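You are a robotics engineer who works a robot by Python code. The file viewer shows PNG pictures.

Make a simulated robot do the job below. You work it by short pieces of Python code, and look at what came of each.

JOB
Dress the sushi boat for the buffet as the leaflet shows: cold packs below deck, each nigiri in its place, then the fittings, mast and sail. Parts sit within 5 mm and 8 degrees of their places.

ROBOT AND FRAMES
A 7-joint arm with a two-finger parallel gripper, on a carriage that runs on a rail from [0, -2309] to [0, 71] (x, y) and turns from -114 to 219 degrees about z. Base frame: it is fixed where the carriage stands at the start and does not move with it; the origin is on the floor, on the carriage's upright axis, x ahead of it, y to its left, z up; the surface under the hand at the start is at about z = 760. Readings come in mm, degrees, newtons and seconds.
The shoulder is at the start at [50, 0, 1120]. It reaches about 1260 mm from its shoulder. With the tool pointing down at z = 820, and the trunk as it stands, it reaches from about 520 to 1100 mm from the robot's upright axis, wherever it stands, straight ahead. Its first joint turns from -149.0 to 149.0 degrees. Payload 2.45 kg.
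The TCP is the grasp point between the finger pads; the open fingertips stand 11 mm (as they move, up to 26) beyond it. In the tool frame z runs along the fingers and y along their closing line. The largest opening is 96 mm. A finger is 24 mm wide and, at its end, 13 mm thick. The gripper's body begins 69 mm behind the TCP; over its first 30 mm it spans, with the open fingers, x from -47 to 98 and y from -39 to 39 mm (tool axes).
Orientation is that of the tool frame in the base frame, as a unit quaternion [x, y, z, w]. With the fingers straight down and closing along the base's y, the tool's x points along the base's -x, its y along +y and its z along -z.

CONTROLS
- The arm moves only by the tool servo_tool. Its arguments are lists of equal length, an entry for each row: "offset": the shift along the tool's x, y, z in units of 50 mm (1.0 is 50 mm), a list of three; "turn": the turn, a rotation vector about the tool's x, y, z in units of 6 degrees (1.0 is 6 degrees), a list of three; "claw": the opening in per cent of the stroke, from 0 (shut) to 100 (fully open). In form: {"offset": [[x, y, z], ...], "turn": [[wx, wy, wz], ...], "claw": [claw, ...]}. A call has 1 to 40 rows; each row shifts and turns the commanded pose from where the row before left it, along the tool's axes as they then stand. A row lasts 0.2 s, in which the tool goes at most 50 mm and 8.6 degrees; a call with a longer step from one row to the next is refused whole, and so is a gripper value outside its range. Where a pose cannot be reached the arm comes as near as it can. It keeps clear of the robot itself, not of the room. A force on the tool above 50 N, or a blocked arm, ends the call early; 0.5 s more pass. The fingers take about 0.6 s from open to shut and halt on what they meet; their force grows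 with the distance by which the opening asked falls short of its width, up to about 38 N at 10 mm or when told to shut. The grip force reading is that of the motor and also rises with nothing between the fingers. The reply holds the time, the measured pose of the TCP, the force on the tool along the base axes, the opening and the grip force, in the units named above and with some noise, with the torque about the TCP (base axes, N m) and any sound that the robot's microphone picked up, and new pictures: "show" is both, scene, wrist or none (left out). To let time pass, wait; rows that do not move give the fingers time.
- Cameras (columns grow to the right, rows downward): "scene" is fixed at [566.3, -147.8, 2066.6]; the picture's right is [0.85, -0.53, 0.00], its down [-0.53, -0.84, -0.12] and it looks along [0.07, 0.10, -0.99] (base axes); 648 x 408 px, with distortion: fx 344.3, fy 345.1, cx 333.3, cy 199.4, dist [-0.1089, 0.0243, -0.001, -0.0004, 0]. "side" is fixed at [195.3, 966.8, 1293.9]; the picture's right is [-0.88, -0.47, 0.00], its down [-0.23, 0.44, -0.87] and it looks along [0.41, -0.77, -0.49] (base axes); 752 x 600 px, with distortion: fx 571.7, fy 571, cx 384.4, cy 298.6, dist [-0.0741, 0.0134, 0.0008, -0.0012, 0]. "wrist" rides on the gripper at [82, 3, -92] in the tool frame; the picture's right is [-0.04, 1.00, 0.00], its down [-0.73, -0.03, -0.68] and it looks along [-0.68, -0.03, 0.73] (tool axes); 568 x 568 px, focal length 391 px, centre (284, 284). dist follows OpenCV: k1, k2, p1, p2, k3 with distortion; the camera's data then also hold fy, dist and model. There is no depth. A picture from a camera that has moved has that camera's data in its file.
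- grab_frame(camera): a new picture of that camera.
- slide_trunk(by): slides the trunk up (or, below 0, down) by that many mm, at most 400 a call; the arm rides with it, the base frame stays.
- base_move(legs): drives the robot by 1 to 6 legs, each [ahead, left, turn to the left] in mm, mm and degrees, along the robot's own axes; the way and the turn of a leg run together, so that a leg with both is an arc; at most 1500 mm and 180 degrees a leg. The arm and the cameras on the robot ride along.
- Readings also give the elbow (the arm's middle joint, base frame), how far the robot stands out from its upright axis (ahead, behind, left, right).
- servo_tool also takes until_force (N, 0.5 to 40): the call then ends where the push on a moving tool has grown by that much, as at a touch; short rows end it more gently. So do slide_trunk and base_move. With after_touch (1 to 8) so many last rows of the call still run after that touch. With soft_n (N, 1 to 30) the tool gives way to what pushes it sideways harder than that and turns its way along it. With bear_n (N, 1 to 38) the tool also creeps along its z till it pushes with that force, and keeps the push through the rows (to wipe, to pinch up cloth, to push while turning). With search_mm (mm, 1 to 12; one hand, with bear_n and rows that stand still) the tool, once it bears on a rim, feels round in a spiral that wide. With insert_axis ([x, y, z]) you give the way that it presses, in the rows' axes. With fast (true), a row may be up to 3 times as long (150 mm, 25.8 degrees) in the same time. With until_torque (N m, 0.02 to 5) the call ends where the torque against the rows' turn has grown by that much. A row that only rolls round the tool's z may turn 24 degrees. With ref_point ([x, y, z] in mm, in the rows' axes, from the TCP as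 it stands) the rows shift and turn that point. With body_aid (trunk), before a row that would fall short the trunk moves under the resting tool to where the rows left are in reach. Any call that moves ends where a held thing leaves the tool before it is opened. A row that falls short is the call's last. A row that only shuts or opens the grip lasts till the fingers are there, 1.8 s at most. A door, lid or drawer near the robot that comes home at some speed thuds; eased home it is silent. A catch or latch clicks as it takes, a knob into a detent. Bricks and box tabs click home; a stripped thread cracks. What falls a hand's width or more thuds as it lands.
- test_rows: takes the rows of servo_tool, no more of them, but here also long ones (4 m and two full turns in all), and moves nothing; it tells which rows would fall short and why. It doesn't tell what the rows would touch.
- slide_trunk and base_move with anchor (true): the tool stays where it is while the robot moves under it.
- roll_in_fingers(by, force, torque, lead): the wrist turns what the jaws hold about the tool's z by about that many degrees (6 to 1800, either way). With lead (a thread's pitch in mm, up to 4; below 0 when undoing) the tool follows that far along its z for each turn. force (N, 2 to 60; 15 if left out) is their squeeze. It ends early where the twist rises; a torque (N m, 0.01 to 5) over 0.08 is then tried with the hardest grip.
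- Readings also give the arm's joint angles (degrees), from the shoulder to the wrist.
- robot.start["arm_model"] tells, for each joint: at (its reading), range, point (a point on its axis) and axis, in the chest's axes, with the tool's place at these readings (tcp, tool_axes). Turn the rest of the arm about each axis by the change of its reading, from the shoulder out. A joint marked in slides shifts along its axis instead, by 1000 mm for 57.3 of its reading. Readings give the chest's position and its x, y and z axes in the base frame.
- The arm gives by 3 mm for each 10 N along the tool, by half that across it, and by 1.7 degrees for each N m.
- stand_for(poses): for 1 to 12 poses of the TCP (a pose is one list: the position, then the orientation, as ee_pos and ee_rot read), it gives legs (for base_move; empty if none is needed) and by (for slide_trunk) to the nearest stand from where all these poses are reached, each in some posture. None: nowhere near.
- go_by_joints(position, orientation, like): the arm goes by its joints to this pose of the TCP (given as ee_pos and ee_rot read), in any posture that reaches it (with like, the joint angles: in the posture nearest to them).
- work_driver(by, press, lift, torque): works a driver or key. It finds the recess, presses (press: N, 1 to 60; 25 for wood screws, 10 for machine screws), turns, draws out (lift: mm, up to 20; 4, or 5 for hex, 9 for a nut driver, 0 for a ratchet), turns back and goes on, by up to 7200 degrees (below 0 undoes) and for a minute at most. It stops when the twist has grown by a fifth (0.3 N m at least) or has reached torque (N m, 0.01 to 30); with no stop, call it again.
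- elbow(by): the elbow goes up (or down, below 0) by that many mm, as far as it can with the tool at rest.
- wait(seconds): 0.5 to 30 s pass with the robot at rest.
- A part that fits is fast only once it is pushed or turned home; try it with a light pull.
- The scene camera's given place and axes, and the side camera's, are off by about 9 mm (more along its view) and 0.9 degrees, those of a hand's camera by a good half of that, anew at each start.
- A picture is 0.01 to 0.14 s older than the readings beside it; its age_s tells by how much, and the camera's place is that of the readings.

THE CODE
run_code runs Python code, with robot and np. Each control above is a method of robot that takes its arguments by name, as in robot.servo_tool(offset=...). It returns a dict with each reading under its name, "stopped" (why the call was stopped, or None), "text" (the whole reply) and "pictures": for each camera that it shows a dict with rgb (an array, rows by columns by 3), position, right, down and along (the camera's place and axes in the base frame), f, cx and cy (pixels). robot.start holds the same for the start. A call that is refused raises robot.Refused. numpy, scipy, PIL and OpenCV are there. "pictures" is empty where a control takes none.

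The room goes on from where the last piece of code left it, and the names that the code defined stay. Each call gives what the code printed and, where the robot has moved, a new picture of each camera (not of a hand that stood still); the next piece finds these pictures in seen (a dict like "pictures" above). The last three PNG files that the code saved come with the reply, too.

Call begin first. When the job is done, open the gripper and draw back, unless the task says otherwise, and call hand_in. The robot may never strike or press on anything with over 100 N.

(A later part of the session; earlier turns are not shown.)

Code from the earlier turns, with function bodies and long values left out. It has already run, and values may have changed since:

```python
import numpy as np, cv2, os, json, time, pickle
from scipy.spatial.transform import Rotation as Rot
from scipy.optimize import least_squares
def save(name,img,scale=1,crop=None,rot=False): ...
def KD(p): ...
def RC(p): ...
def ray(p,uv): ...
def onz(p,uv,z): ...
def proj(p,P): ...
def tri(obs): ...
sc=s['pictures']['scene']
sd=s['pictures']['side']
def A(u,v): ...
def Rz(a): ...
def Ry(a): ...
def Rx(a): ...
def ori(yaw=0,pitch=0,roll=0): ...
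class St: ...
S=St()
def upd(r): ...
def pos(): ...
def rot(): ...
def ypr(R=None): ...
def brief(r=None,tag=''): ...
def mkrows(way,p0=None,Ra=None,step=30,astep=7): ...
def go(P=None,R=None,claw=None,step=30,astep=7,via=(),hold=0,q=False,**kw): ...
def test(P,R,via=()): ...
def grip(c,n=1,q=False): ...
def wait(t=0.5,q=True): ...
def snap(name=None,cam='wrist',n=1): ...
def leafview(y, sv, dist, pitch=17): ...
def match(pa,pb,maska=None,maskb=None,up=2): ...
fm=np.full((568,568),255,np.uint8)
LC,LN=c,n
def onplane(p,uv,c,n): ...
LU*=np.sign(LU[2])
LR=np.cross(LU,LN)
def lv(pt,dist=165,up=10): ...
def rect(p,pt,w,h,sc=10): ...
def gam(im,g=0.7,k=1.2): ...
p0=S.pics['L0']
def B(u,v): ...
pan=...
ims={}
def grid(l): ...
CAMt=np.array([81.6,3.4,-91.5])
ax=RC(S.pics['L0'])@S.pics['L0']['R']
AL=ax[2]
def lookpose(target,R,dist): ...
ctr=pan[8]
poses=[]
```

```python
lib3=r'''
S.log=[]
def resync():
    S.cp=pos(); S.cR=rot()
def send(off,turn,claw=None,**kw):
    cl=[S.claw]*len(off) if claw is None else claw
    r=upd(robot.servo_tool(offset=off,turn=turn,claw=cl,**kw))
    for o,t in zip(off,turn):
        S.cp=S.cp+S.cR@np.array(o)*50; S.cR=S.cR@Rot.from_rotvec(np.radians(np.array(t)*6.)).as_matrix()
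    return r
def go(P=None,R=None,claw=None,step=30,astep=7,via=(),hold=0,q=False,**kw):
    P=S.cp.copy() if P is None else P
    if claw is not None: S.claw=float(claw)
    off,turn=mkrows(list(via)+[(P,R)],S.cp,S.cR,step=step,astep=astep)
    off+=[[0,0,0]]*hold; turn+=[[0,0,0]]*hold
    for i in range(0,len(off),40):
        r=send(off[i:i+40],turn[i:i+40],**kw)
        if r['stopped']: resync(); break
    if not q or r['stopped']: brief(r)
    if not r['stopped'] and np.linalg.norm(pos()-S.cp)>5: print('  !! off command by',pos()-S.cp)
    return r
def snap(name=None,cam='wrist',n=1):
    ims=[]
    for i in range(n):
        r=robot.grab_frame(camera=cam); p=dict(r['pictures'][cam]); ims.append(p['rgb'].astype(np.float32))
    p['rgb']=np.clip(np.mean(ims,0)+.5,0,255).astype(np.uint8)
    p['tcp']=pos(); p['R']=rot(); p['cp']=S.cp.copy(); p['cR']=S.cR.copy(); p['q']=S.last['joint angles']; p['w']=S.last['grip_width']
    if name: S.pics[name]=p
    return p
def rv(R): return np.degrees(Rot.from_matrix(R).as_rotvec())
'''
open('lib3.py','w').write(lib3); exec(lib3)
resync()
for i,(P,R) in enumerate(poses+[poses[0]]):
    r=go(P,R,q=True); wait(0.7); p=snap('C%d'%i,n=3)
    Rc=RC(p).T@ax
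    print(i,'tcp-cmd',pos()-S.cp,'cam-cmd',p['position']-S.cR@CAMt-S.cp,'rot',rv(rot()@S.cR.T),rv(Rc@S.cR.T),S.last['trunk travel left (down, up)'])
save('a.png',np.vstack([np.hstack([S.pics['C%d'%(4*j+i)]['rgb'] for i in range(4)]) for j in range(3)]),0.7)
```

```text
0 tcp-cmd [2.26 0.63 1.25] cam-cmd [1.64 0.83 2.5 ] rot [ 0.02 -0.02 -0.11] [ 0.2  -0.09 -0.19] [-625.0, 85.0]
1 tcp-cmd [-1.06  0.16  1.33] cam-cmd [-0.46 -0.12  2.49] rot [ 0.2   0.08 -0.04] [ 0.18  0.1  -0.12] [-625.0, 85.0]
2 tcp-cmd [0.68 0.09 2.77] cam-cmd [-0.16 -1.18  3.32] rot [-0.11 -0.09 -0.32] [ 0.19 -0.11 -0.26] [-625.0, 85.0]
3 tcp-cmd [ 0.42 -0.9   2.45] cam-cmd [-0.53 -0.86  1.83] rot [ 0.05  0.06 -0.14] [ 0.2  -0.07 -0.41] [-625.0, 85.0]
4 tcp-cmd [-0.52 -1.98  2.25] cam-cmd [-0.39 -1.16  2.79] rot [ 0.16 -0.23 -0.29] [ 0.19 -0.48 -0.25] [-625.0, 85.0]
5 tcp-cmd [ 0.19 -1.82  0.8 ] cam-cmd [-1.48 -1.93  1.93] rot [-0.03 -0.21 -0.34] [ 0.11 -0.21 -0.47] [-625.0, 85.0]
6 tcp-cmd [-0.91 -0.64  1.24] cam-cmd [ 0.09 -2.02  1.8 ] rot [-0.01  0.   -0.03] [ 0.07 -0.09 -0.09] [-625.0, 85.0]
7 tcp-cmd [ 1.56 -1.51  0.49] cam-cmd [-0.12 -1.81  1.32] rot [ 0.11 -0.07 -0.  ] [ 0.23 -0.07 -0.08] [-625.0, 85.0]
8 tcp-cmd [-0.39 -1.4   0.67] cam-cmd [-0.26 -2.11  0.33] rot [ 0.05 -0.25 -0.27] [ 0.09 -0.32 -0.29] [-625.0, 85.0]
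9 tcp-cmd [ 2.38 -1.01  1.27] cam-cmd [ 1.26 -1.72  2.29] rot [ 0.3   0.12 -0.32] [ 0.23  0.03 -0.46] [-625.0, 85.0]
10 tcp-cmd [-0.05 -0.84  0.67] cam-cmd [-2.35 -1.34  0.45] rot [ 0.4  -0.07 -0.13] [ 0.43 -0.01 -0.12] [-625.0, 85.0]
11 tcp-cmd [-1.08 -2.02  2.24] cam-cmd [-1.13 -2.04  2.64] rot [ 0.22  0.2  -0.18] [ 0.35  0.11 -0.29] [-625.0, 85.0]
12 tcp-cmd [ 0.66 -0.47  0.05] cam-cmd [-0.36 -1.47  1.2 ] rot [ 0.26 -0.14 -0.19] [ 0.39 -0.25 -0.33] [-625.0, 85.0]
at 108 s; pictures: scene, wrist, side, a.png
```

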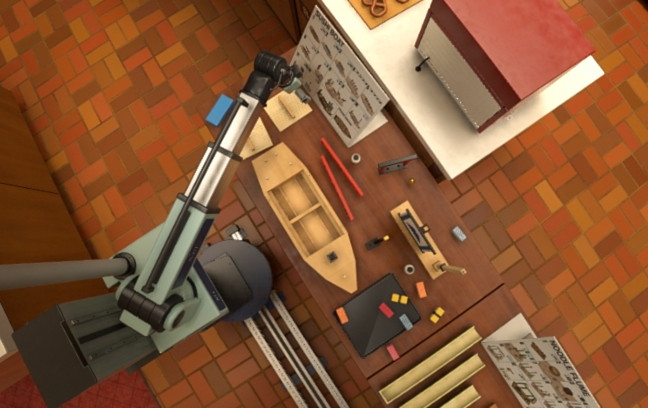

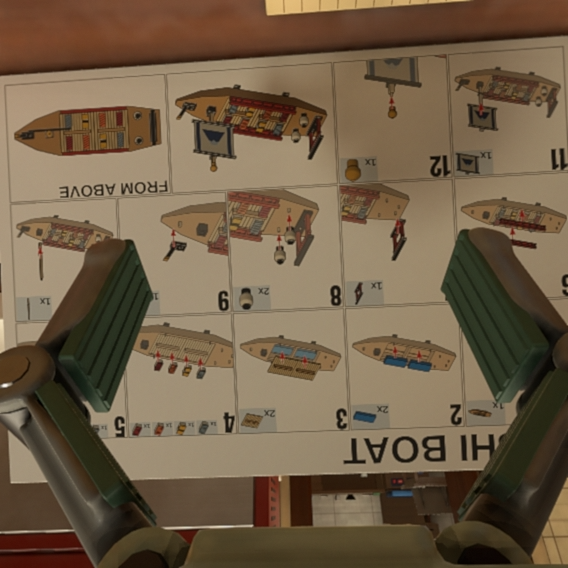

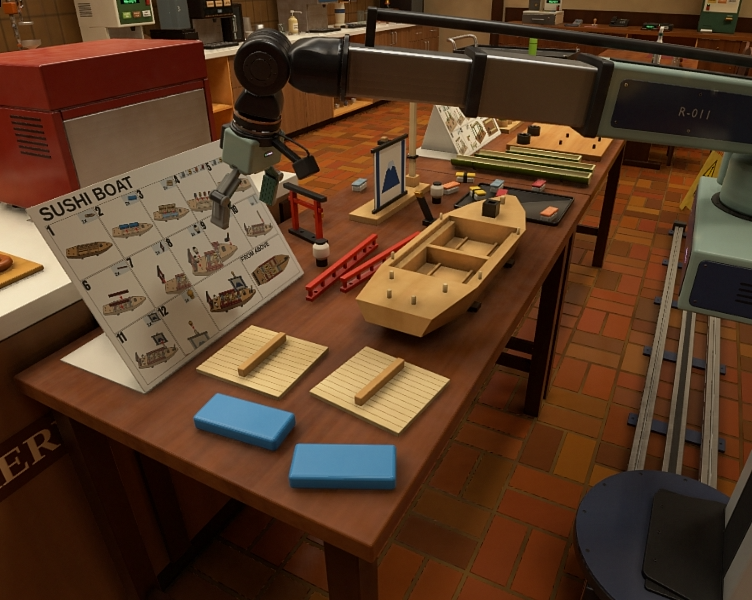

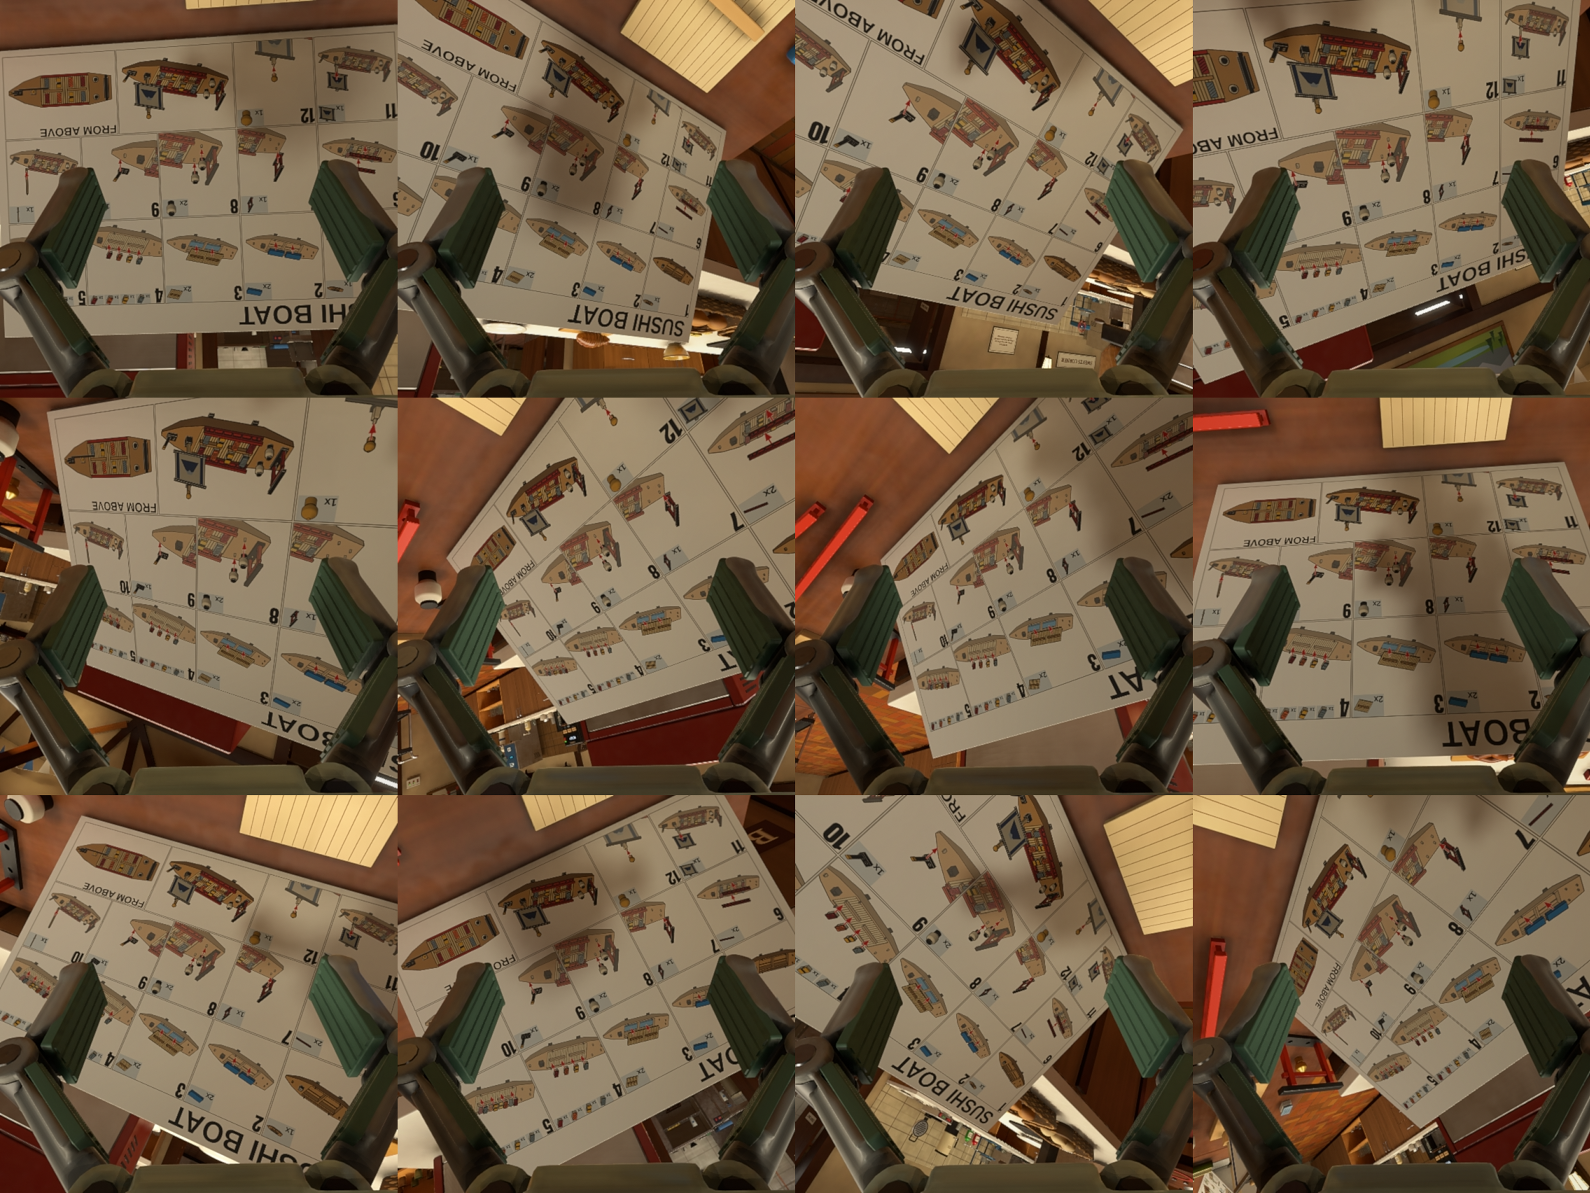

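```python
sc_=2.0; W_,H_=460,330; org=pan[8]+LU*15
def plane2px(p,xy): 
    P=org+((xy[:,0]+.5)/sc_-W_/2)[:,None]*LR+(H_/2-(xy[:,1]+.5)/sc_)[:,None]*LU
    return proj(p,P)
gx,gy=np.meshgrid(np.arange(int(W_*sc_)),np.arange(int(H_*sc_)))
G=np.c_[gx.ravel(),gy.ravel()].astype(float)
def rectg(p):
    uv=plane2px(p,G).reshape(gx.shape+(2,)).astype(np.float32)
    g=cv2.cvtColor(p['rgb'],cv2.COLOR_RGB2GRAY).astype(np.float32)
    im=cv2.remap(g,uv[...,0],uv[...,1],cv2.INTER_CUBIC); m=cv2.remap(fm,uv[...,0],uv[...,1],cv2.INTER_NEAREST)
    im=np.log(im.clip(5)); im=cv2.GaussianBlur(im,(0,0),1.0)-cv2.GaussianBlur(im,(0,0),6)
    return im,cv2.erode(m,np.ones((31,31),np.uint8))
names=['C%d'%i for i in range(13)]
RG={n:rectg(S.pics[n]) for n in names}
ref,mref=RG['C0']
mm=mref.copy(); mm[:, :30]=0; mm[:,-30:]=0; mm[:60]=0; mm[-70:]=0
pts=cv2.goodFeaturesToTrack(ref,250,0.03,10,mask=mm,blockSize=7).reshape(-1,2).astype(int)
obs=[]
for j,n in enumerate(names):
    im,m=RG[n]; L=[]
    for k,(x,y) in enumerate(pts):
        if not m[y,x] or x<37 or y<37 or x>im.shape[1]-38 or y>im.shape[0]-38: continue
        t=ref[y-12:y+13,x-12:x+13]; cc=cv2.matchTemplate(im[y-36:y+37,x-36:x+37],t,cv2.TM_CCOEFF_NORMED)
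        _,mx,_,(a,b)=cv2.minMaxLoc(cc)
        if mx<0.8 or min(a,b)<1 or max(a,b)>47: continue
        dx=(cc[b,a-1]-cc[b,a+1])/(2*(cc[b,a-1]-2*mx+cc[b,a+1])); dy=(cc[b-1,a]-cc[b+1,a])/(2*(cc[b-1,a]-2*mx+cc[b+1,a]))
        L.append((k,x+a-24+dx,y+b-24+dy))
    L=np.array(L); H,inl=cv2.findHomography(pts[L[:,0].astype(int)].astype(float),L[:,1:],cv2.RANSAC,1.0); L=L[inl.ravel()>0]
    uv=plane2px(S.pics[n],L[:,1:]); print(n,len(inl),len(L),np.mean(L[:,1:]-pts[L[:,0].astype(int)],0)/sc_)
    obs+=[(j,int(k),u,v) for k,(u,v) in zip(L[:,0],uv)]
obs=np.array(obs); J=obs[:,0].astype(int); Kk=obs[:,1].astype(int)
xy0=np.c_[(pts[:,0]+.5)/sc_-W_/2,H_/2-(pts[:,1]+.5)/sc_]
from scipy.sparse import lil_matrix
N=len(names); M=len(pts)
Rc0=np.array([RC(S.pics[n]) for n in names]); C0=np.array([S.pics[n]['position'] for n in names])
def unpack(x):
    cams=x[:6*N].reshape(N,6); xy=x[6*N:6*N+2*M].reshape(M,2); intr=x[6*N+2*M:]
    Rs=Rot.from_rotvec(cams[:,:3]/300).as_matrix()@Rc0; return Rs,C0+cams[:,3:],xy,intr,cams
def res(x,wi):
    Rs,Cs,xy,intr,cams=unpack(x); P=org+xy[:,:1]*LR+xy[:,1:]*LU
    Q=np.einsum('nij,nj->ni',Rs[J],P[Kk]-Cs[J]); n=Q[:,:2]/Q[:,2:]; n=n*(1+intr[3]/100*(n**2).sum(1,keepdims=True))
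    uv=n*(391.4+intr[0])+284+intr[1:3]
    return np.r_[(uv-obs[:,2:]).ravel(),0.003*(xy-xy0).ravel(),intr*wi]
sp=lil_matrix((2*len(obs)+2*M+4,6*N+2*M+4),dtype=int)
for i in range(len(obs)):
    sp[2*i:2*i+2,6*J[i]:6*J[i]+6]=1; sp[2*i:2*i+2,6*N+2*Kk[i]:6*N+2*Kk[i]+2]=1; sp[2*i:2*i+2,-4:]=1
for i in range(2*M+4): sp[2*len(obs)+i,6*N+i]=1
x0=np.r_[np.zeros(6*N),xy0.ravel(),np.zeros(4)]
sol=least_squares(res,x0,args=(0.01,),max_nfev=15)
print('rms',np.sqrt(np.mean(sol.fun[:2*len(obs)]**2)),'intr',sol.x[-4:])
Rs,Cs,xy,intr,cams=unpack(sol.x)
```

```text
C0 250 250 [-0. -0.]
C1 211 210 [2.24 0.69]
C2 173 173 [1.71 2.83]
C3 215 215 [1.75 2.63]
C4 186 186 [-3.61  3.06]
C5 168 167 [-0.01  1.9 ]
C6 194 192 [-1.48 -2.92]
C7 232 231 [ 0.96 -1.27]
C8 209 208 [0.47 0.47]
C9 204 204 [2.46 0.05]
C10 177 176 [1.37 4.79]
C11 175 175 [-1.37  0.78]
C12 245 245 [1.51 0.48]
rms 0.07847524525331198 intr [ 0.17 -0.67 -0.2   0.  ]
at 108 s; pictures: none, as the robot has not moved
```

```python
sol=least_squares(lambda x:res(np.r_[x,0,-0.5,-0.5,0],0),sol.x[:-4],max_nfev=10); Rs,Cs,xy,intr,cams=unpack(np.r_[sol.x,0,-.5,-.5,0]); print(np.sqrt(np.mean(sol.fun[:2*len(obs)]**2)))
# nominal mount from all pictures
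allp=list(S.pics.values())
ax=Rot.from_matrix(np.array([RC(p)@p['R'] for p in allp])).mean().as_matrix()
CAMt=np.mean([p['R'].T@(p['position']-p['tcp']) for p in allp],0); print(CAMt,np.std([p['R'].T@(p['position']-p['tcp']) for p in allp],0)); print(np.array2string(ax,precision=4))
def src(p,kind):
    if kind=='cam': R=RC(p).T@ax; return p['position']-R@CAMt,R
    if kind=='tcp': return p['tcp'],p['R']
    if kind=='cmd': return p['cp'],p['cR']
    if kind=='avg':
        R=Rot.from_matrix(np.array([RC(p).T@ax,p['R']])).mean().as_matrix(); return (p['position']-R@CAMt+p['tcp'])/2,R
HE={}
for kind in ['cam','tcp','cmd','avg']:
    T=[src(S.pics[n],kind) for n in names]
    def r2(x,show=False):
        Rw=Rot.from_rotvec(np.radians(x[:3])).as_matrix(); axx=ax@Rot.from_rotvec(np.radians(x[7:10])).as_matrix(); t=CAMt+x[10:13]; o=[]
        for (P,R),Rc,C in zip(T,Rs,Cs):
            Cw=org+(1+x[6]/100)*Rw@(C-org)+x[3:6]; Rt=(Rw@Rc.T)@axx; Pt=Cw-Rt@t
            o.append(np.r_[Pt-P,rv(Rt@R.T)*6])
        return np.array(o) if show else np.array(o).ravel()
    so=least_squares(r2,np.zeros(13)); o=r2(so.x,True); cov=np.linalg.inv(so.jac.T@so.jac)*np.mean(so.fun**2)
    print(kind,'rot',so.x[7:10],'+-',np.sqrt(np.diag(cov))[7:10],'t',so.x[10:13],'+-',np.sqrt(np.diag(cov))[10:13],'res',o.std(0)/[1,1,1,6,6,6]); HE[kind]=so.x
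    if kind=='cmd': print(o/[1,1,1,6,6,6])
```

```text
0.07860954083781806
[ 81.78   2.9  -92.36] [0.69 0.77 0.83]
[[-0.04    0.9992 -0.0003]
 [-0.7337 -0.0296 -0.6788]
 [-0.6783 -0.0269  0.7343]]
cam rot [0.44 0.06 0.59] +- [0.03 0.03 0.06] t [-3.84 -5.67 10.36] +- [0.86 0.24 1.12] res [0.54 0.51 0.44 0.04 0.04 0.05]
tcp rot [0.42 0.05 0.6 ] +- [0.04 0.04 0.06] t [-2.48 -5.02  8.16] +- [0.95 0.27 1.24] res [0.68 0.36 0.42 0.07 0.05 0.06]
cmd rot [0.34 0.11 0.36] +- [0.05 0.05 0.09] t [-3.13 -4.55  8.32] +- [1.36 0.39 1.79] res [0.52 0.57 0.6  0.13 0.11 0.12]
[[ 1.22  1.08 -0.22  0.03  0.07  0.16]
 [-0.2   0.48  0.07 -0.    0.16  0.12]
 [ 0.53 -0.35  1.21 -0.27 -0.04 -0.11]
 [-0.   -0.46 -0.07 -0.18 -0.05 -0.11]
 [-0.27 -0.64  0.56 -0.07 -0.2  -0.07]
 [-0.42  0.19 -0.19 -0.07 -0.16 -0.16]
 [-0.13  0.86 -0.04  0.02  0.1   0.12]
 [ 0.21  0.23 -0.54  0.14  0.01  0.13]
 [-0.42 -0.09 -1.09 -0.03 -0.1  -0.11]
 [ 0.73 -0.63  0.63  0.08  0.07 -0.2 ]
 [-0.16 -0.89 -0.21  0.13  0.07  0.07]
 [-0.64 -0.03  0.6   0.11  0.14  0.04]
 [-0.44  0.24 -0.7   0.19 -0.07  0.03]]
avg rot [0.43 0.06 0.59] +- [0.02 0.03 0.04] t [-3.07 -5.34  9.12] +- [0.65 0.18 0.85] res [0.41 0.35 0.32 0.04 0.03 0.04]
at 108 s; pictures: none, as the robot has not moved
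```

```python
lib4=r'''
def cal(p,he=None):
    he=S.he if he is None else he
    raw=p.get('raw') or dict(position=np.array(p['position']),Rc=RC(p)); p['raw']=raw
    Rr=raw['Rc'].T@ax; R=Rot.from_matrix(np.array([Rr,Rr,p['R']])).mean().as_matrix()
    P=(raw['position']-R@CAMt+p['tcp'])/2
    p['T']=P; p['TR']=R; setcam(p,he); return p
def setcam(p,he=None):
    he=S.he if he is None else he
    axx=ax@Rot.from_rotvec(np.radians(he[:3])).as_matrix(); Rc=axx@p['TR'].T
    p['position']=p['T']+p['TR']@(CAMt+he[3:6]); p['right'],p['down'],p['along']=Rc; p['cx']=p['cy']=283.5
def look(name=None,n=3,t=0.5):
    if t: wait(t)
    p=snap(name,n=n); return cal(p)
def ortho(p,z,x0,x1,y0,y1,sc=3,grid=0):
    # picture: up = +x, right = -y
    X,Y=np.meshgrid(x1-(np.arange(int((x1-x0)*sc))+.5)/sc,y1-(np.arange(int((y1-y0)*sc))+.5)/sc,indexing='ij')
    P=np.c_[X.ravel(),Y.ravel(),np.full(X.size,z)]
    uv=proj(p,P); uv[(P-p['position'])@p['along']<10]=-99
    uv=uv.reshape(X.shape+(2,)).astype(np.float32)
    im=cv2.remap(p['rgb'],uv[...,0],uv[...,1],cv2.INTER_CUBIC)
    if grid:
        ov=im.copy()
        for x in range(int(np.ceil(x0/grid)*grid),int(x1)+1,grid):
            r=int(round((x1-x)*sc-.5)); cv2.line(ov,(0,r),(im.shape[1],r),(0,255,255),1); cv2.putText(im,str(x),(2,r-2),0,0.45,(255,255,255),1)
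        for y in range(int(np.ceil(y0/grid)*grid),int(y1)+1,grid):
            c=int(round((y1-y)*sc-.5)); cv2.line(ov,(c,0),(c,im.shape[0]),(0,255,255),1); cv2.putText(im,str(y),(c+2,12),0,0.45,(255,255,255),1)
        im=cv2.addWeighted(im,.75,ov,.25,0)
    return im
def camover(x,y,h,R):
    # TCP position that puts the camera at (x,y,h)
    return np.array([x,y,h],float)-R@(CAMt+S.he[3:6])
def tile(ims,nc):
    h=max(i.shape[0] for i in ims); w=max(i.shape[1] for i in ims)
    ims=[np.pad(i,((0,h-i.shape[0]+4),(0,w-i.shape[1]+4),(0,0))) for i in ims]
    while len(ims)%nc: ims.append(np.zeros_like(ims[0]))
    return np.vstack([np.hstack(ims[i:i+nc]) for i in range(0,len(ims),nc)])
'''
open('lib4.py','w').write(lib4); exec(lib4)
S.he=HE['avg'][7:13].copy()
print('mast top',tri([(sc,A(1093,1085)),(sd,(413,78))]) )
print('sail top',tri([(sc,A(940,912)),(sd,(394,137))]) )
print('torii top',tri([(sc,A(905,628)),(sd,(285,185))]) )
R=ori(0,-20)
L=[('V0',(600,470,1100)),('V1',(560,250,1120)),('V2',(520,60,1120)),('V3',(520,-100,1120)),('V4',(520,-260,1120))]
for n,c in L:
    P=camover(*c,R); print(n,P,test(P,R))
```

```text
mast top (array([ 842.55, -418.45, 1073.21]), array([[ 1.  , -1.49],
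       [ 2.01,  0.32]]))
sail top (array([ 834.02, -270.87,  956.91]), array([[-1.22,  1.83],
       [-2.87, -0.56]]))
torii top (array([983.46, -47.  , 874.46]), array([[ 1.  , -2.02],
       [ 3.38,  0.97]]))
V0 [645.49 472.44 994.86] every row is in reach
V1 [ 605.49  252.44 1014.86] would fall short: row 2 (row 2: joint 6 at its end (1 is at the shoulder); short by 7.0 mm and 2.0 degrees; the last pose is in reach with the trunk moved by 50.0 mm; with body_aid the robot looks for a place from which the rows are in reach)
V2 [ 565.49   62.44 1014.86] would fall short: row 2 (row 2: joint 6 at its end (1 is at the shoulder); short by 32.0 mm and 4.0 degrees; the last pose is in reach with the trunk moved by 50.0 mm; with body_aid the robot looks for a place from which the rows are in reach)
V3 [ 565.49  -97.56 1014.86] would fall short: row 3 (row 3: joint 6 at its end (1 is at the shoulder); short by 52.0 mm and 4.0 degrees; the last pose is in reach with the trunk moved by 50.0 mm; with body_aid the robot looks for a place from which the rows are in reach)
V4 [ 565.49 -257.56 1014.86] would fall short: row 4 (row 4: joint 6 at its end (1 is at the shoulder); short by 41.0 mm and 3.0 degrees; the last pose is in reach with the trunk moved by 50.0 mm; with body_aid the robot looks for a place from which the rows are in reach)
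at 108 s; pictures: scene, wrist, side
```

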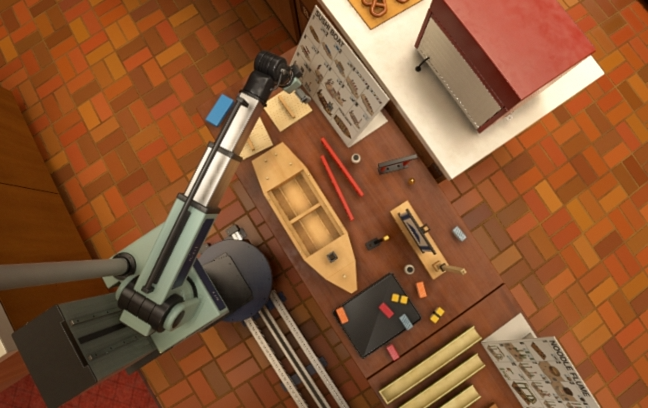

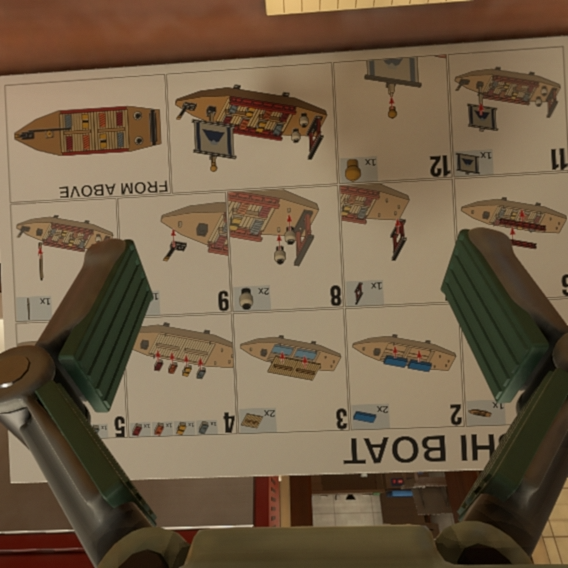

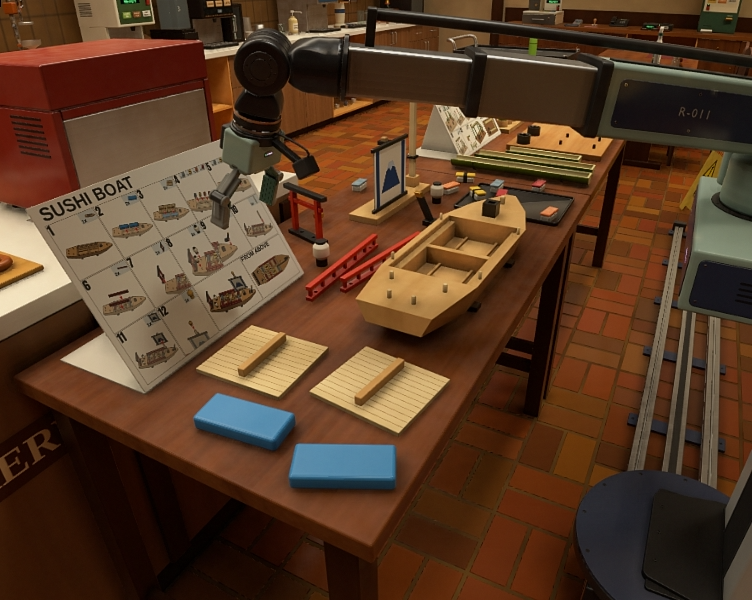

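```python
for n,c in L:
    P=camover(*c,R); r=go(P,R); p=look(n)
save('a.png',tile([S.pics[n]['rgb'][::-1,::-1] for n,c in L],3))
```

```text
t 109.9 pos [644.3, 472.6, 996.2] ypr [ -0.31 -20.04   0.41] F [0.0, -0.4, 0.1] M [0.04, 0.02, -0.01] w 96.1 gf 0.1 stop None
    > joints allow a turn about the tool's z of: [130.0, -210.0]
 t 112.4 pos [609.8, 278.7, 1011.4] ypr [ -0.44 -19.45   0.51] F [-0.1, -0.4, 0.3] M [0.0, 0.0, 0.0] w 96.1 gf 0.1 stop None
    > out of reach, approached as far as the arm can: row 8 (row 8: joint 6 at its end (1 is at the shoulder); short by 29.0 mm and 1.0 degrees)
    > joints allow a turn about the tool's z of: [140.0, -190.0]
  !! off command by [ 4.31 26.26 -3.46]
 t 113.8 pos [597.1, 215.5, 1007.2] ypr [ -0.24 -18.53   0.77] F [0.1, -0.2, 0.7] M [0.01, -0.01, -0.01] w 96.1 gf 0.1 stop None
    > out of reach, approached as far as the arm can: row 3 (row 3: joint 6 at its end (1 is at the shoulder); short by 19.0 mm and 1.0 degrees)
    > joints allow a turn about the tool's z of: [150.0, -190.0]
  !! off command by [ 31.61 153.06  -7.66]
 t 115.5 pos [595.8, 136.0, 1003.7] ypr [ -0.41 -17.95   1.1 ] F [-0.7, 0.2, 0.3] M [-0.03, -0.03, 0.02] w 96.1 gf 0.0 stop None
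    > out of reach, approached as far as the arm can: row 4 (row 4: joint 6 at its end (1 is at the shoulder); short by 27.0 mm and 1.0 degrees)
    > joints allow a turn about the tool's z of: [150.0, -180.0]
  !! off command by [ 30.31 233.56 -11.16]
 t 117.8 pos [597.2, -24.9, 999.4] ypr [ -0.29 -17.25   1.12] F [-0.2, 0.8, -0.2] M [0.03, 0.02, 0.02] w 96.1 gf 0.0 stop None
    > joints allow a turn about the tool's z of: [0.0, 0.0]
  !! off command by [ 31.71 232.66 -15.46]
at 118 s; pictures: scene, wrist, side, a.png
```

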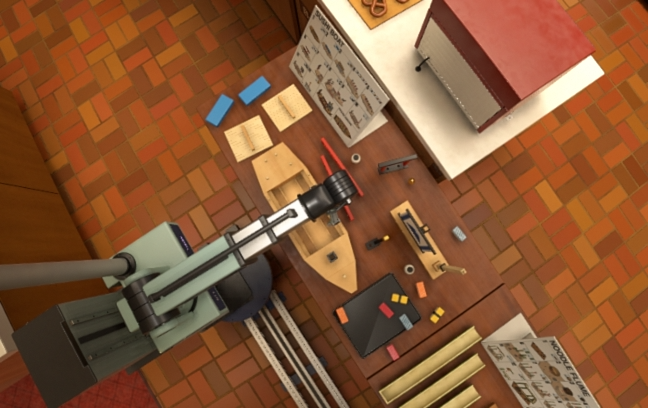

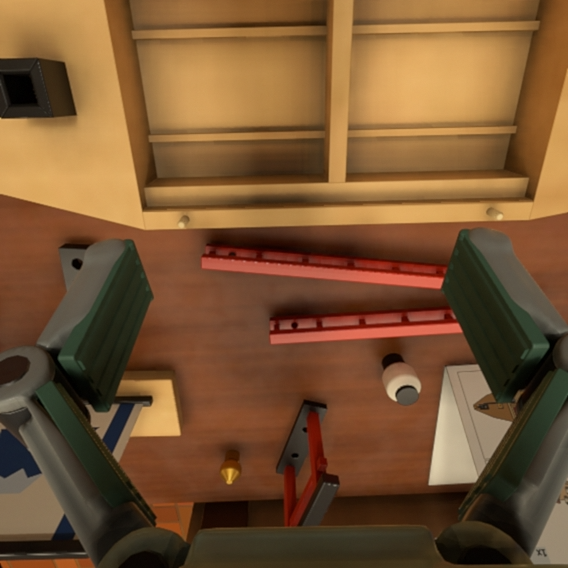

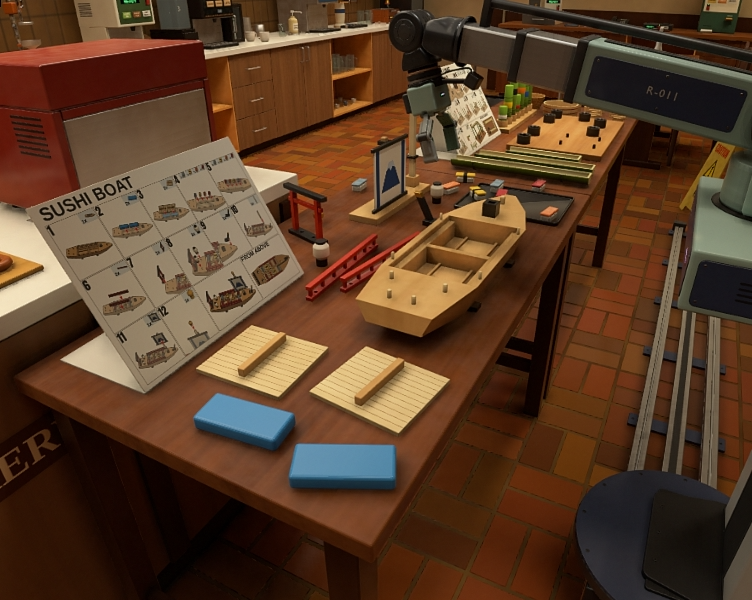

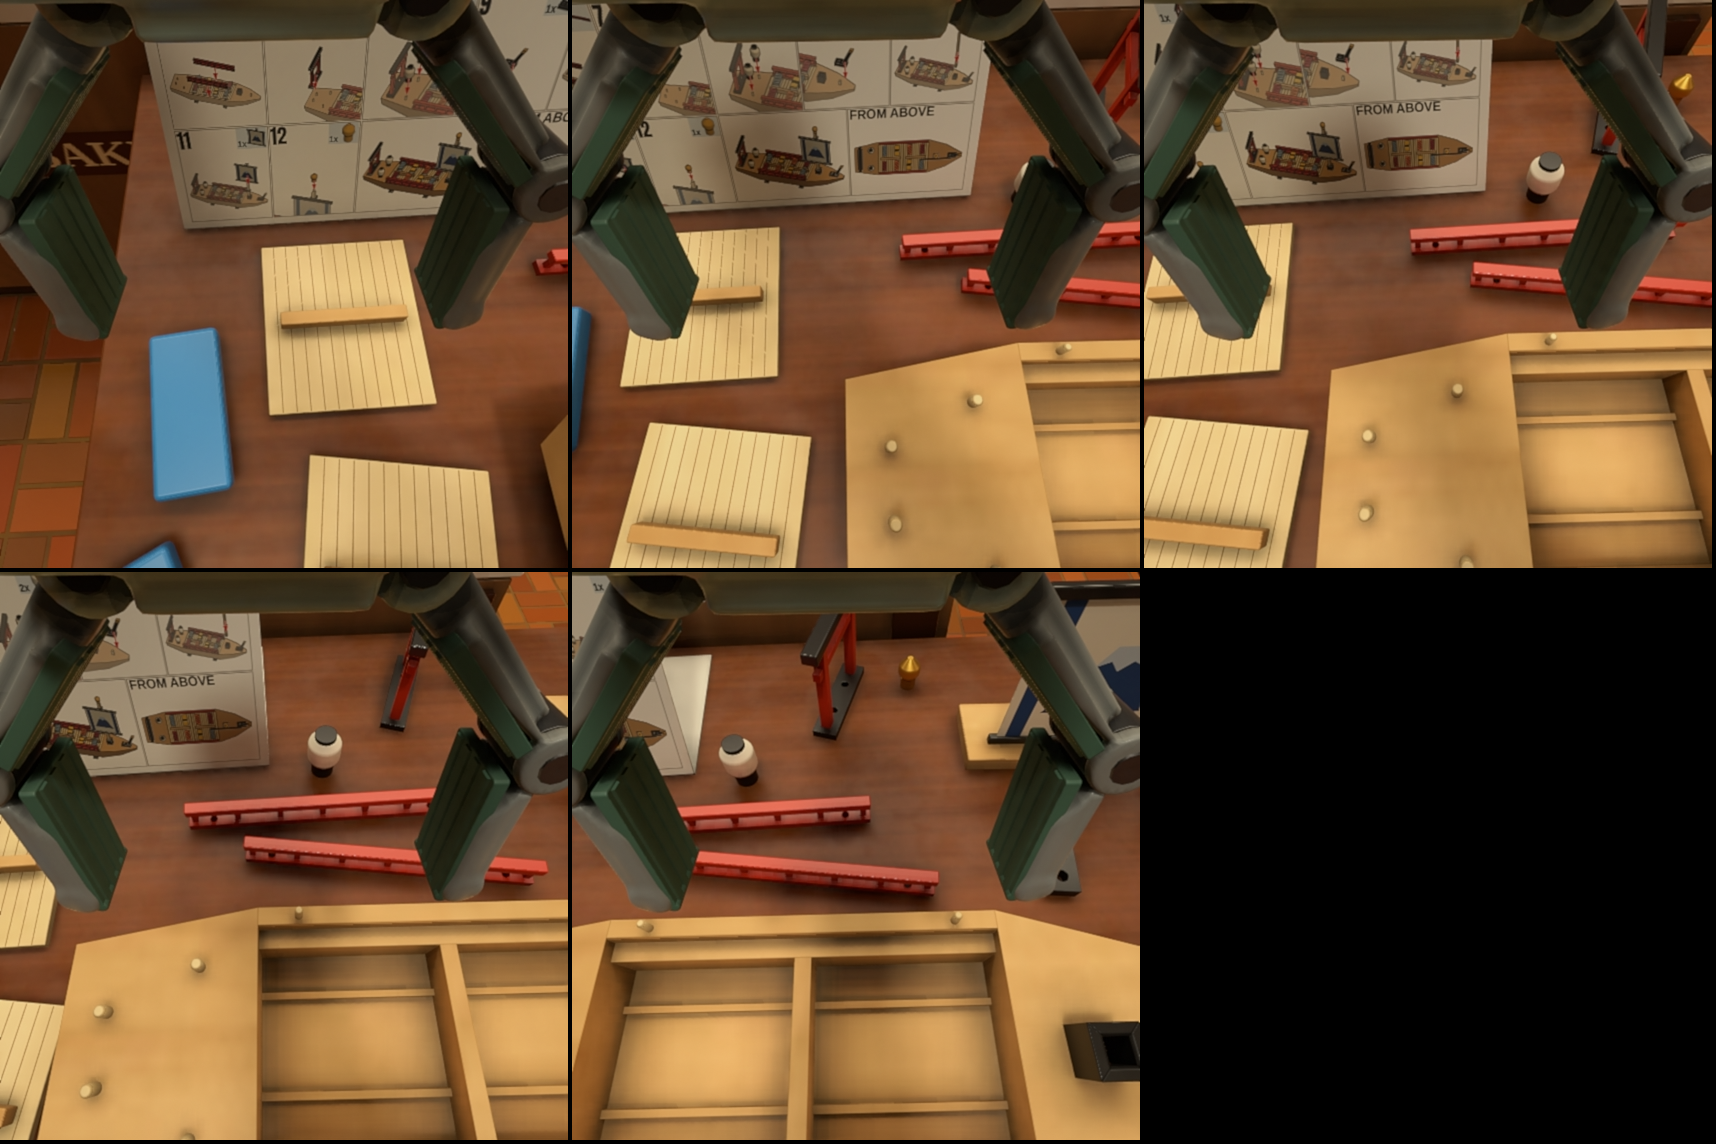

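```python
lib5=r'''
class Halt(Exception): pass
def est():
    p=cal(snap()); return p['T'],p['TR']
def resync():
    S.cp,S.cR=est()
def go(P=None,R=None,claw=None,step=30,astep=7,via=(),hold=0,q=False,sync=True,chk=True,**kw):
    Rt=S.cR.copy() if R is None else R
    P=S.cp.copy() if P is None else np.array(P,float)
    if sync: resync()
    off,turn=mkrows(list(via)+[(P,Rt)],S.cp,S.cR,step=step,astep=astep)
    if chk:
        o,t=(off,turn) if len(off)<=40 else mkrows(list(via)+[(P,Rt)],S.cp,S.cR,step=60,astep=14)
        tx=robot.test_rows(offset=o,turn=t,claw=[S.claw]*len(o))['text']
        if 'every row is in reach' not in tx: raise Halt(tx)
    if claw is not None: S.claw=float(claw)
    off+=[[0,0,0]]*hold; turn+=[[0,0,0]]*hold
    for i in range(0,len(off),40):
        r=send(off[i:i+40],turn[i:i+40],**kw)
        if r['stopped']: break
        if 'out of reach' in r['text']: brief(r); resync(); raise Halt('short')
    if not q or r['stopped']: brief(r)
    if r['stopped']:
        resync()
        if 'until_force' not in kw and 'bear_n' not in kw: raise Halt(r['stopped'])
    elif np.linalg.norm(pos()-S.cp)>5: print('  !! off command by',pos()-S.cp)
    return r
'''
open('lib5.py','w').write(lib5); exec(lib5)
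resync()
r=go([600,0,1000],ori(0,0))
r=upd(robot.slide_trunk(by=80)); brief(r); print(r['trunk travel left (down, up)']); resync()
L=[('B0',(535,-330,1090),ori(90,-15)),('B1',(535,-160,1090),ori(90,-15)),('B2',(535,0,1090),ori(90,-15)),('B3',(535,160,1090),ori(90,-15)),
   ('B4',(535,270,1090),ori(-90,-15)),('B5',(535,100,1090),ori(-90,-15)),('B6',(535,-60,1090),ori(-90,-15)),('B7',(535,-200,1090),ori(-90,-15))]
for n,c,R in L:
    P=camover(*c,R)
    go(P,R,via=[(P,ori(0,0))] if n=='B4' else [],q=True); p=look(n); print(n,p['T']-P,rv(p['TR']@R.T))
save('a.png',tile([S.pics[n]['rgb'][::-1,::-1] for n,c,R in L],4))
```

```text
t 119.4 pos [599.6, 1.6, 1001.5] ypr [-0.23 -0.8  -0.12] F [0.9, 0.1, -0.5] M [-0.02, 0.06, 0.0] w 96.1 gf 0.0 stop None
    > joints allow a turn about the tool's z of: [170.0, -170.0]
 t 121.0 pos [599.6, 1.0, 1081.0] ypr [-0.12 -0.69  0.11] F [0.0, -0.1, 0.6] M [-0.02, 0.0, 0.02] w 96.1 gf 0.0 stop None
[-705.0, 5.0]
B0 [-0.38 -0.52  1.73] [-0.04 -0.34  0.2 ]
B1 [ 0.81  0.3  -1.37] [-0.01  0.15  0.09]
B2 [-0.39  1.45  0.61] [-0.05  0.14 -0.42]
B3 [1.04 0.06 1.31] [ 0.14 -0.23  0.14]
B4 [ 1.   -3.35 -0.22] [ 0.12 -0.15  0.09]
B5 [-0.97 -0.59 -1.6 ] [-0.02  0.18  0.08]
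B6 [-1.58  1.81  1.24] [ 0.21  0.13 -0.45]
B7 [ 1.6  -0.47  1.11] [-0.26 -0.08  0.13]
at 145 s; pictures: scene, wrist, side
```

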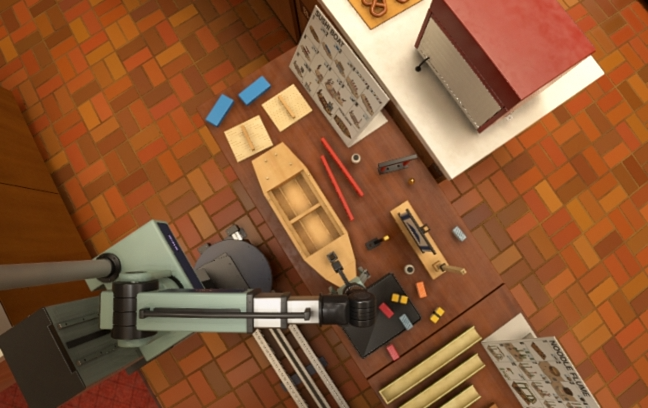

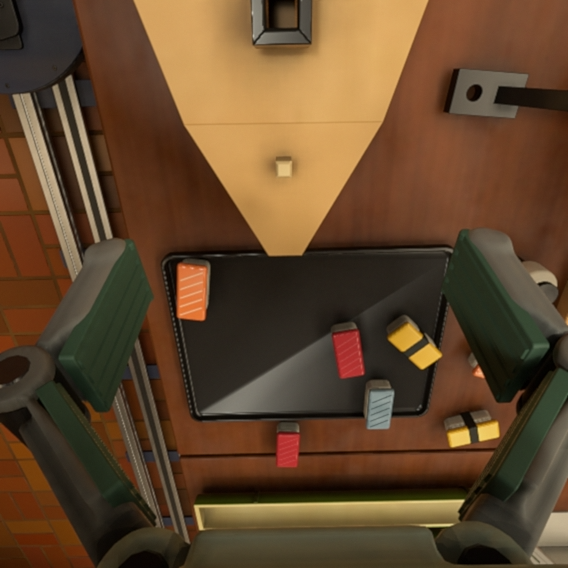

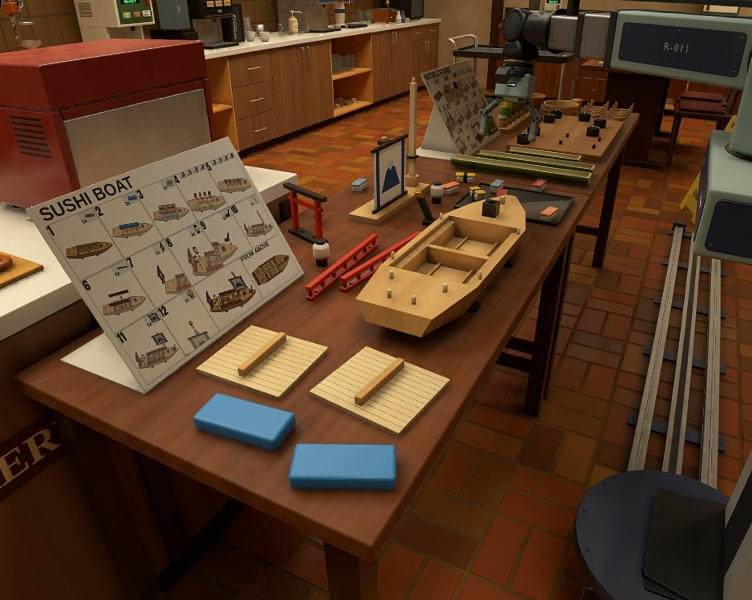

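View /workdir/runs/start0/a.png

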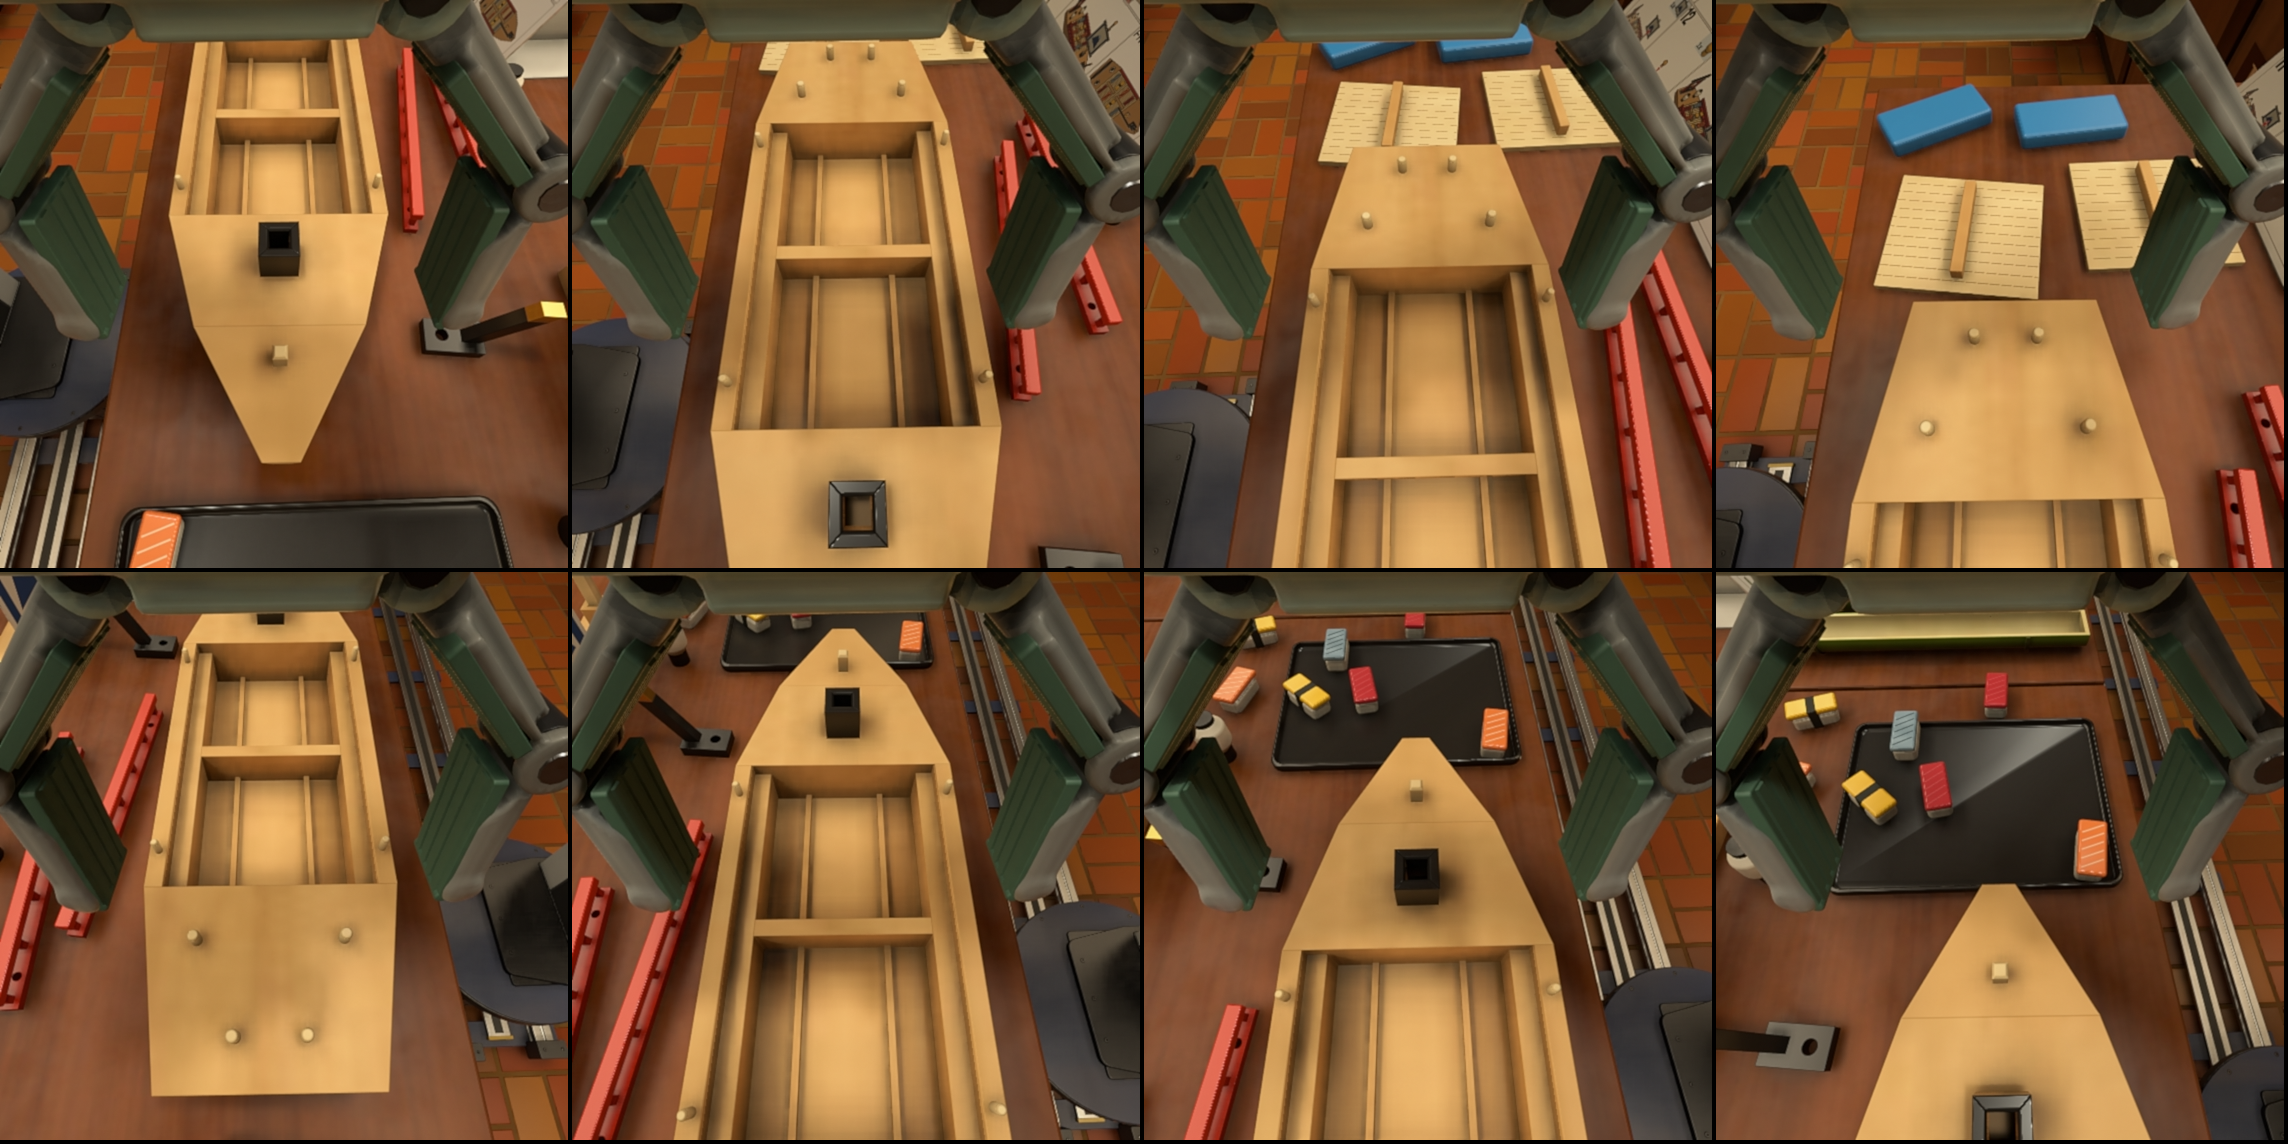

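```python
def TB(U,V):
    i=int(U//572)+4*int(V//572); return (S.pics['B%d'%i],(567-(U%572),567-(V%572)))
pts_={'holdbow-x':[(170,214),(711,431),(1553,945),(950,763)],'holdbow+x':[(388,213),(1001,426),(1283,950),(742,765)],
'stern-x':[(1914,301),(389,1092),(1352,147)],'stern+x':[(2096,300),(152,1096),(1502,145)],
'torii-x':[(1974,335),(307,1034),(1402,161)],'torii+x':[(2038,333),(231,1036),(1452,160)],
'lant-x':[(1927,427),(345,934),(1366,217),(801,85)],'lant+x':[(2088,424),(194,936),(1491,215),(902,84)],
'railbow-x':[(178,178),(723,378),(1555,988),(948,784)],'railbow+x':[(378,177),(989,375),(1281,994),(737,786)],
'railst-x':[(1311,295),(385,841),(997,1107),(758,136)],'railst+x':[(1550,291),(154,843),(684,1113),(946,134)],
'bowpeg':[(280,352),(1999,970),(1416,786)],'sock1':[(828,482),(259,223),(1439,876),(2032,1143)],'sock2':[(886,481),(299,222),(1395,877)],
'tip-x':[(262,462),(2016,884),(1429,738)],'tip+x':[(301,461),(1982,885),(1402,738)],
'beam':[(776,247),(1335,478),(931,918)],'ledge':[(1346,276),(793,131)]}
for n,l in pts_.items():
    P,e=tri([TB(*q) for q in l]); print(n,P,np.abs(e).max(1))
```

```text
holdbow-x [ 446.18 -124.36  829.24] [0.57 0.3  0.36 0.27]
holdbow+x [ 626.99 -127.55  829.39] [2.42 1.13 1.01 4.08]
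stern-x [476.22 284.5  829.49] [1.43 1.18 1.54]
stern+x [612.66 282.5  828.32] [1.12 1.45 1.37]
torii-x [521.96 253.23 840.97] [0.44 0.53 0.58]
torii+x [565.51 253.18 840.84] [0.96 1.31 0.93]
lant-x [492.98 194.85 839.25] [1.29 1.56 0.94 0.82]
lant+x [592.07 193.49 839.1 ] [1.95 1.44 0.13 0.75]
railbow-x [453.22 -94.52 839.53] [0.55 0.66 0.64 1.02]
railbow+x [622.24 -97.34 839.42] [0.44 0.92 0.94 0.61]
railst-x [456.79 124.85 839.61] [3.28 0.77 4.   0.83]
railst+x [626.01 122.01 839.85] [2.34 1.64 2.9  1.04]
bowpeg [ 535.42 -250.82  843.24] [0.58 1.18 0.53]
sock1 [ 522.15 -161.43  863.59] [12.56  0.68  1.49 13.87]
sock2 [ 550.89 -159.65  865.03] [7.72 2.37 3.68]
tip-x [ 522.18 -315.35  828.49] [1.41 1.12 0.35]
tip+x [ 546.5  -315.34  829.12] [0.72 0.45 0.13]
beam [478.13  11.36 827.87] [0.96 2.98 1.61]
ledge [479.66 151.56 821.43] [5.23 4.17]
at 145 s; pictures: none, as the robot has not moved
```

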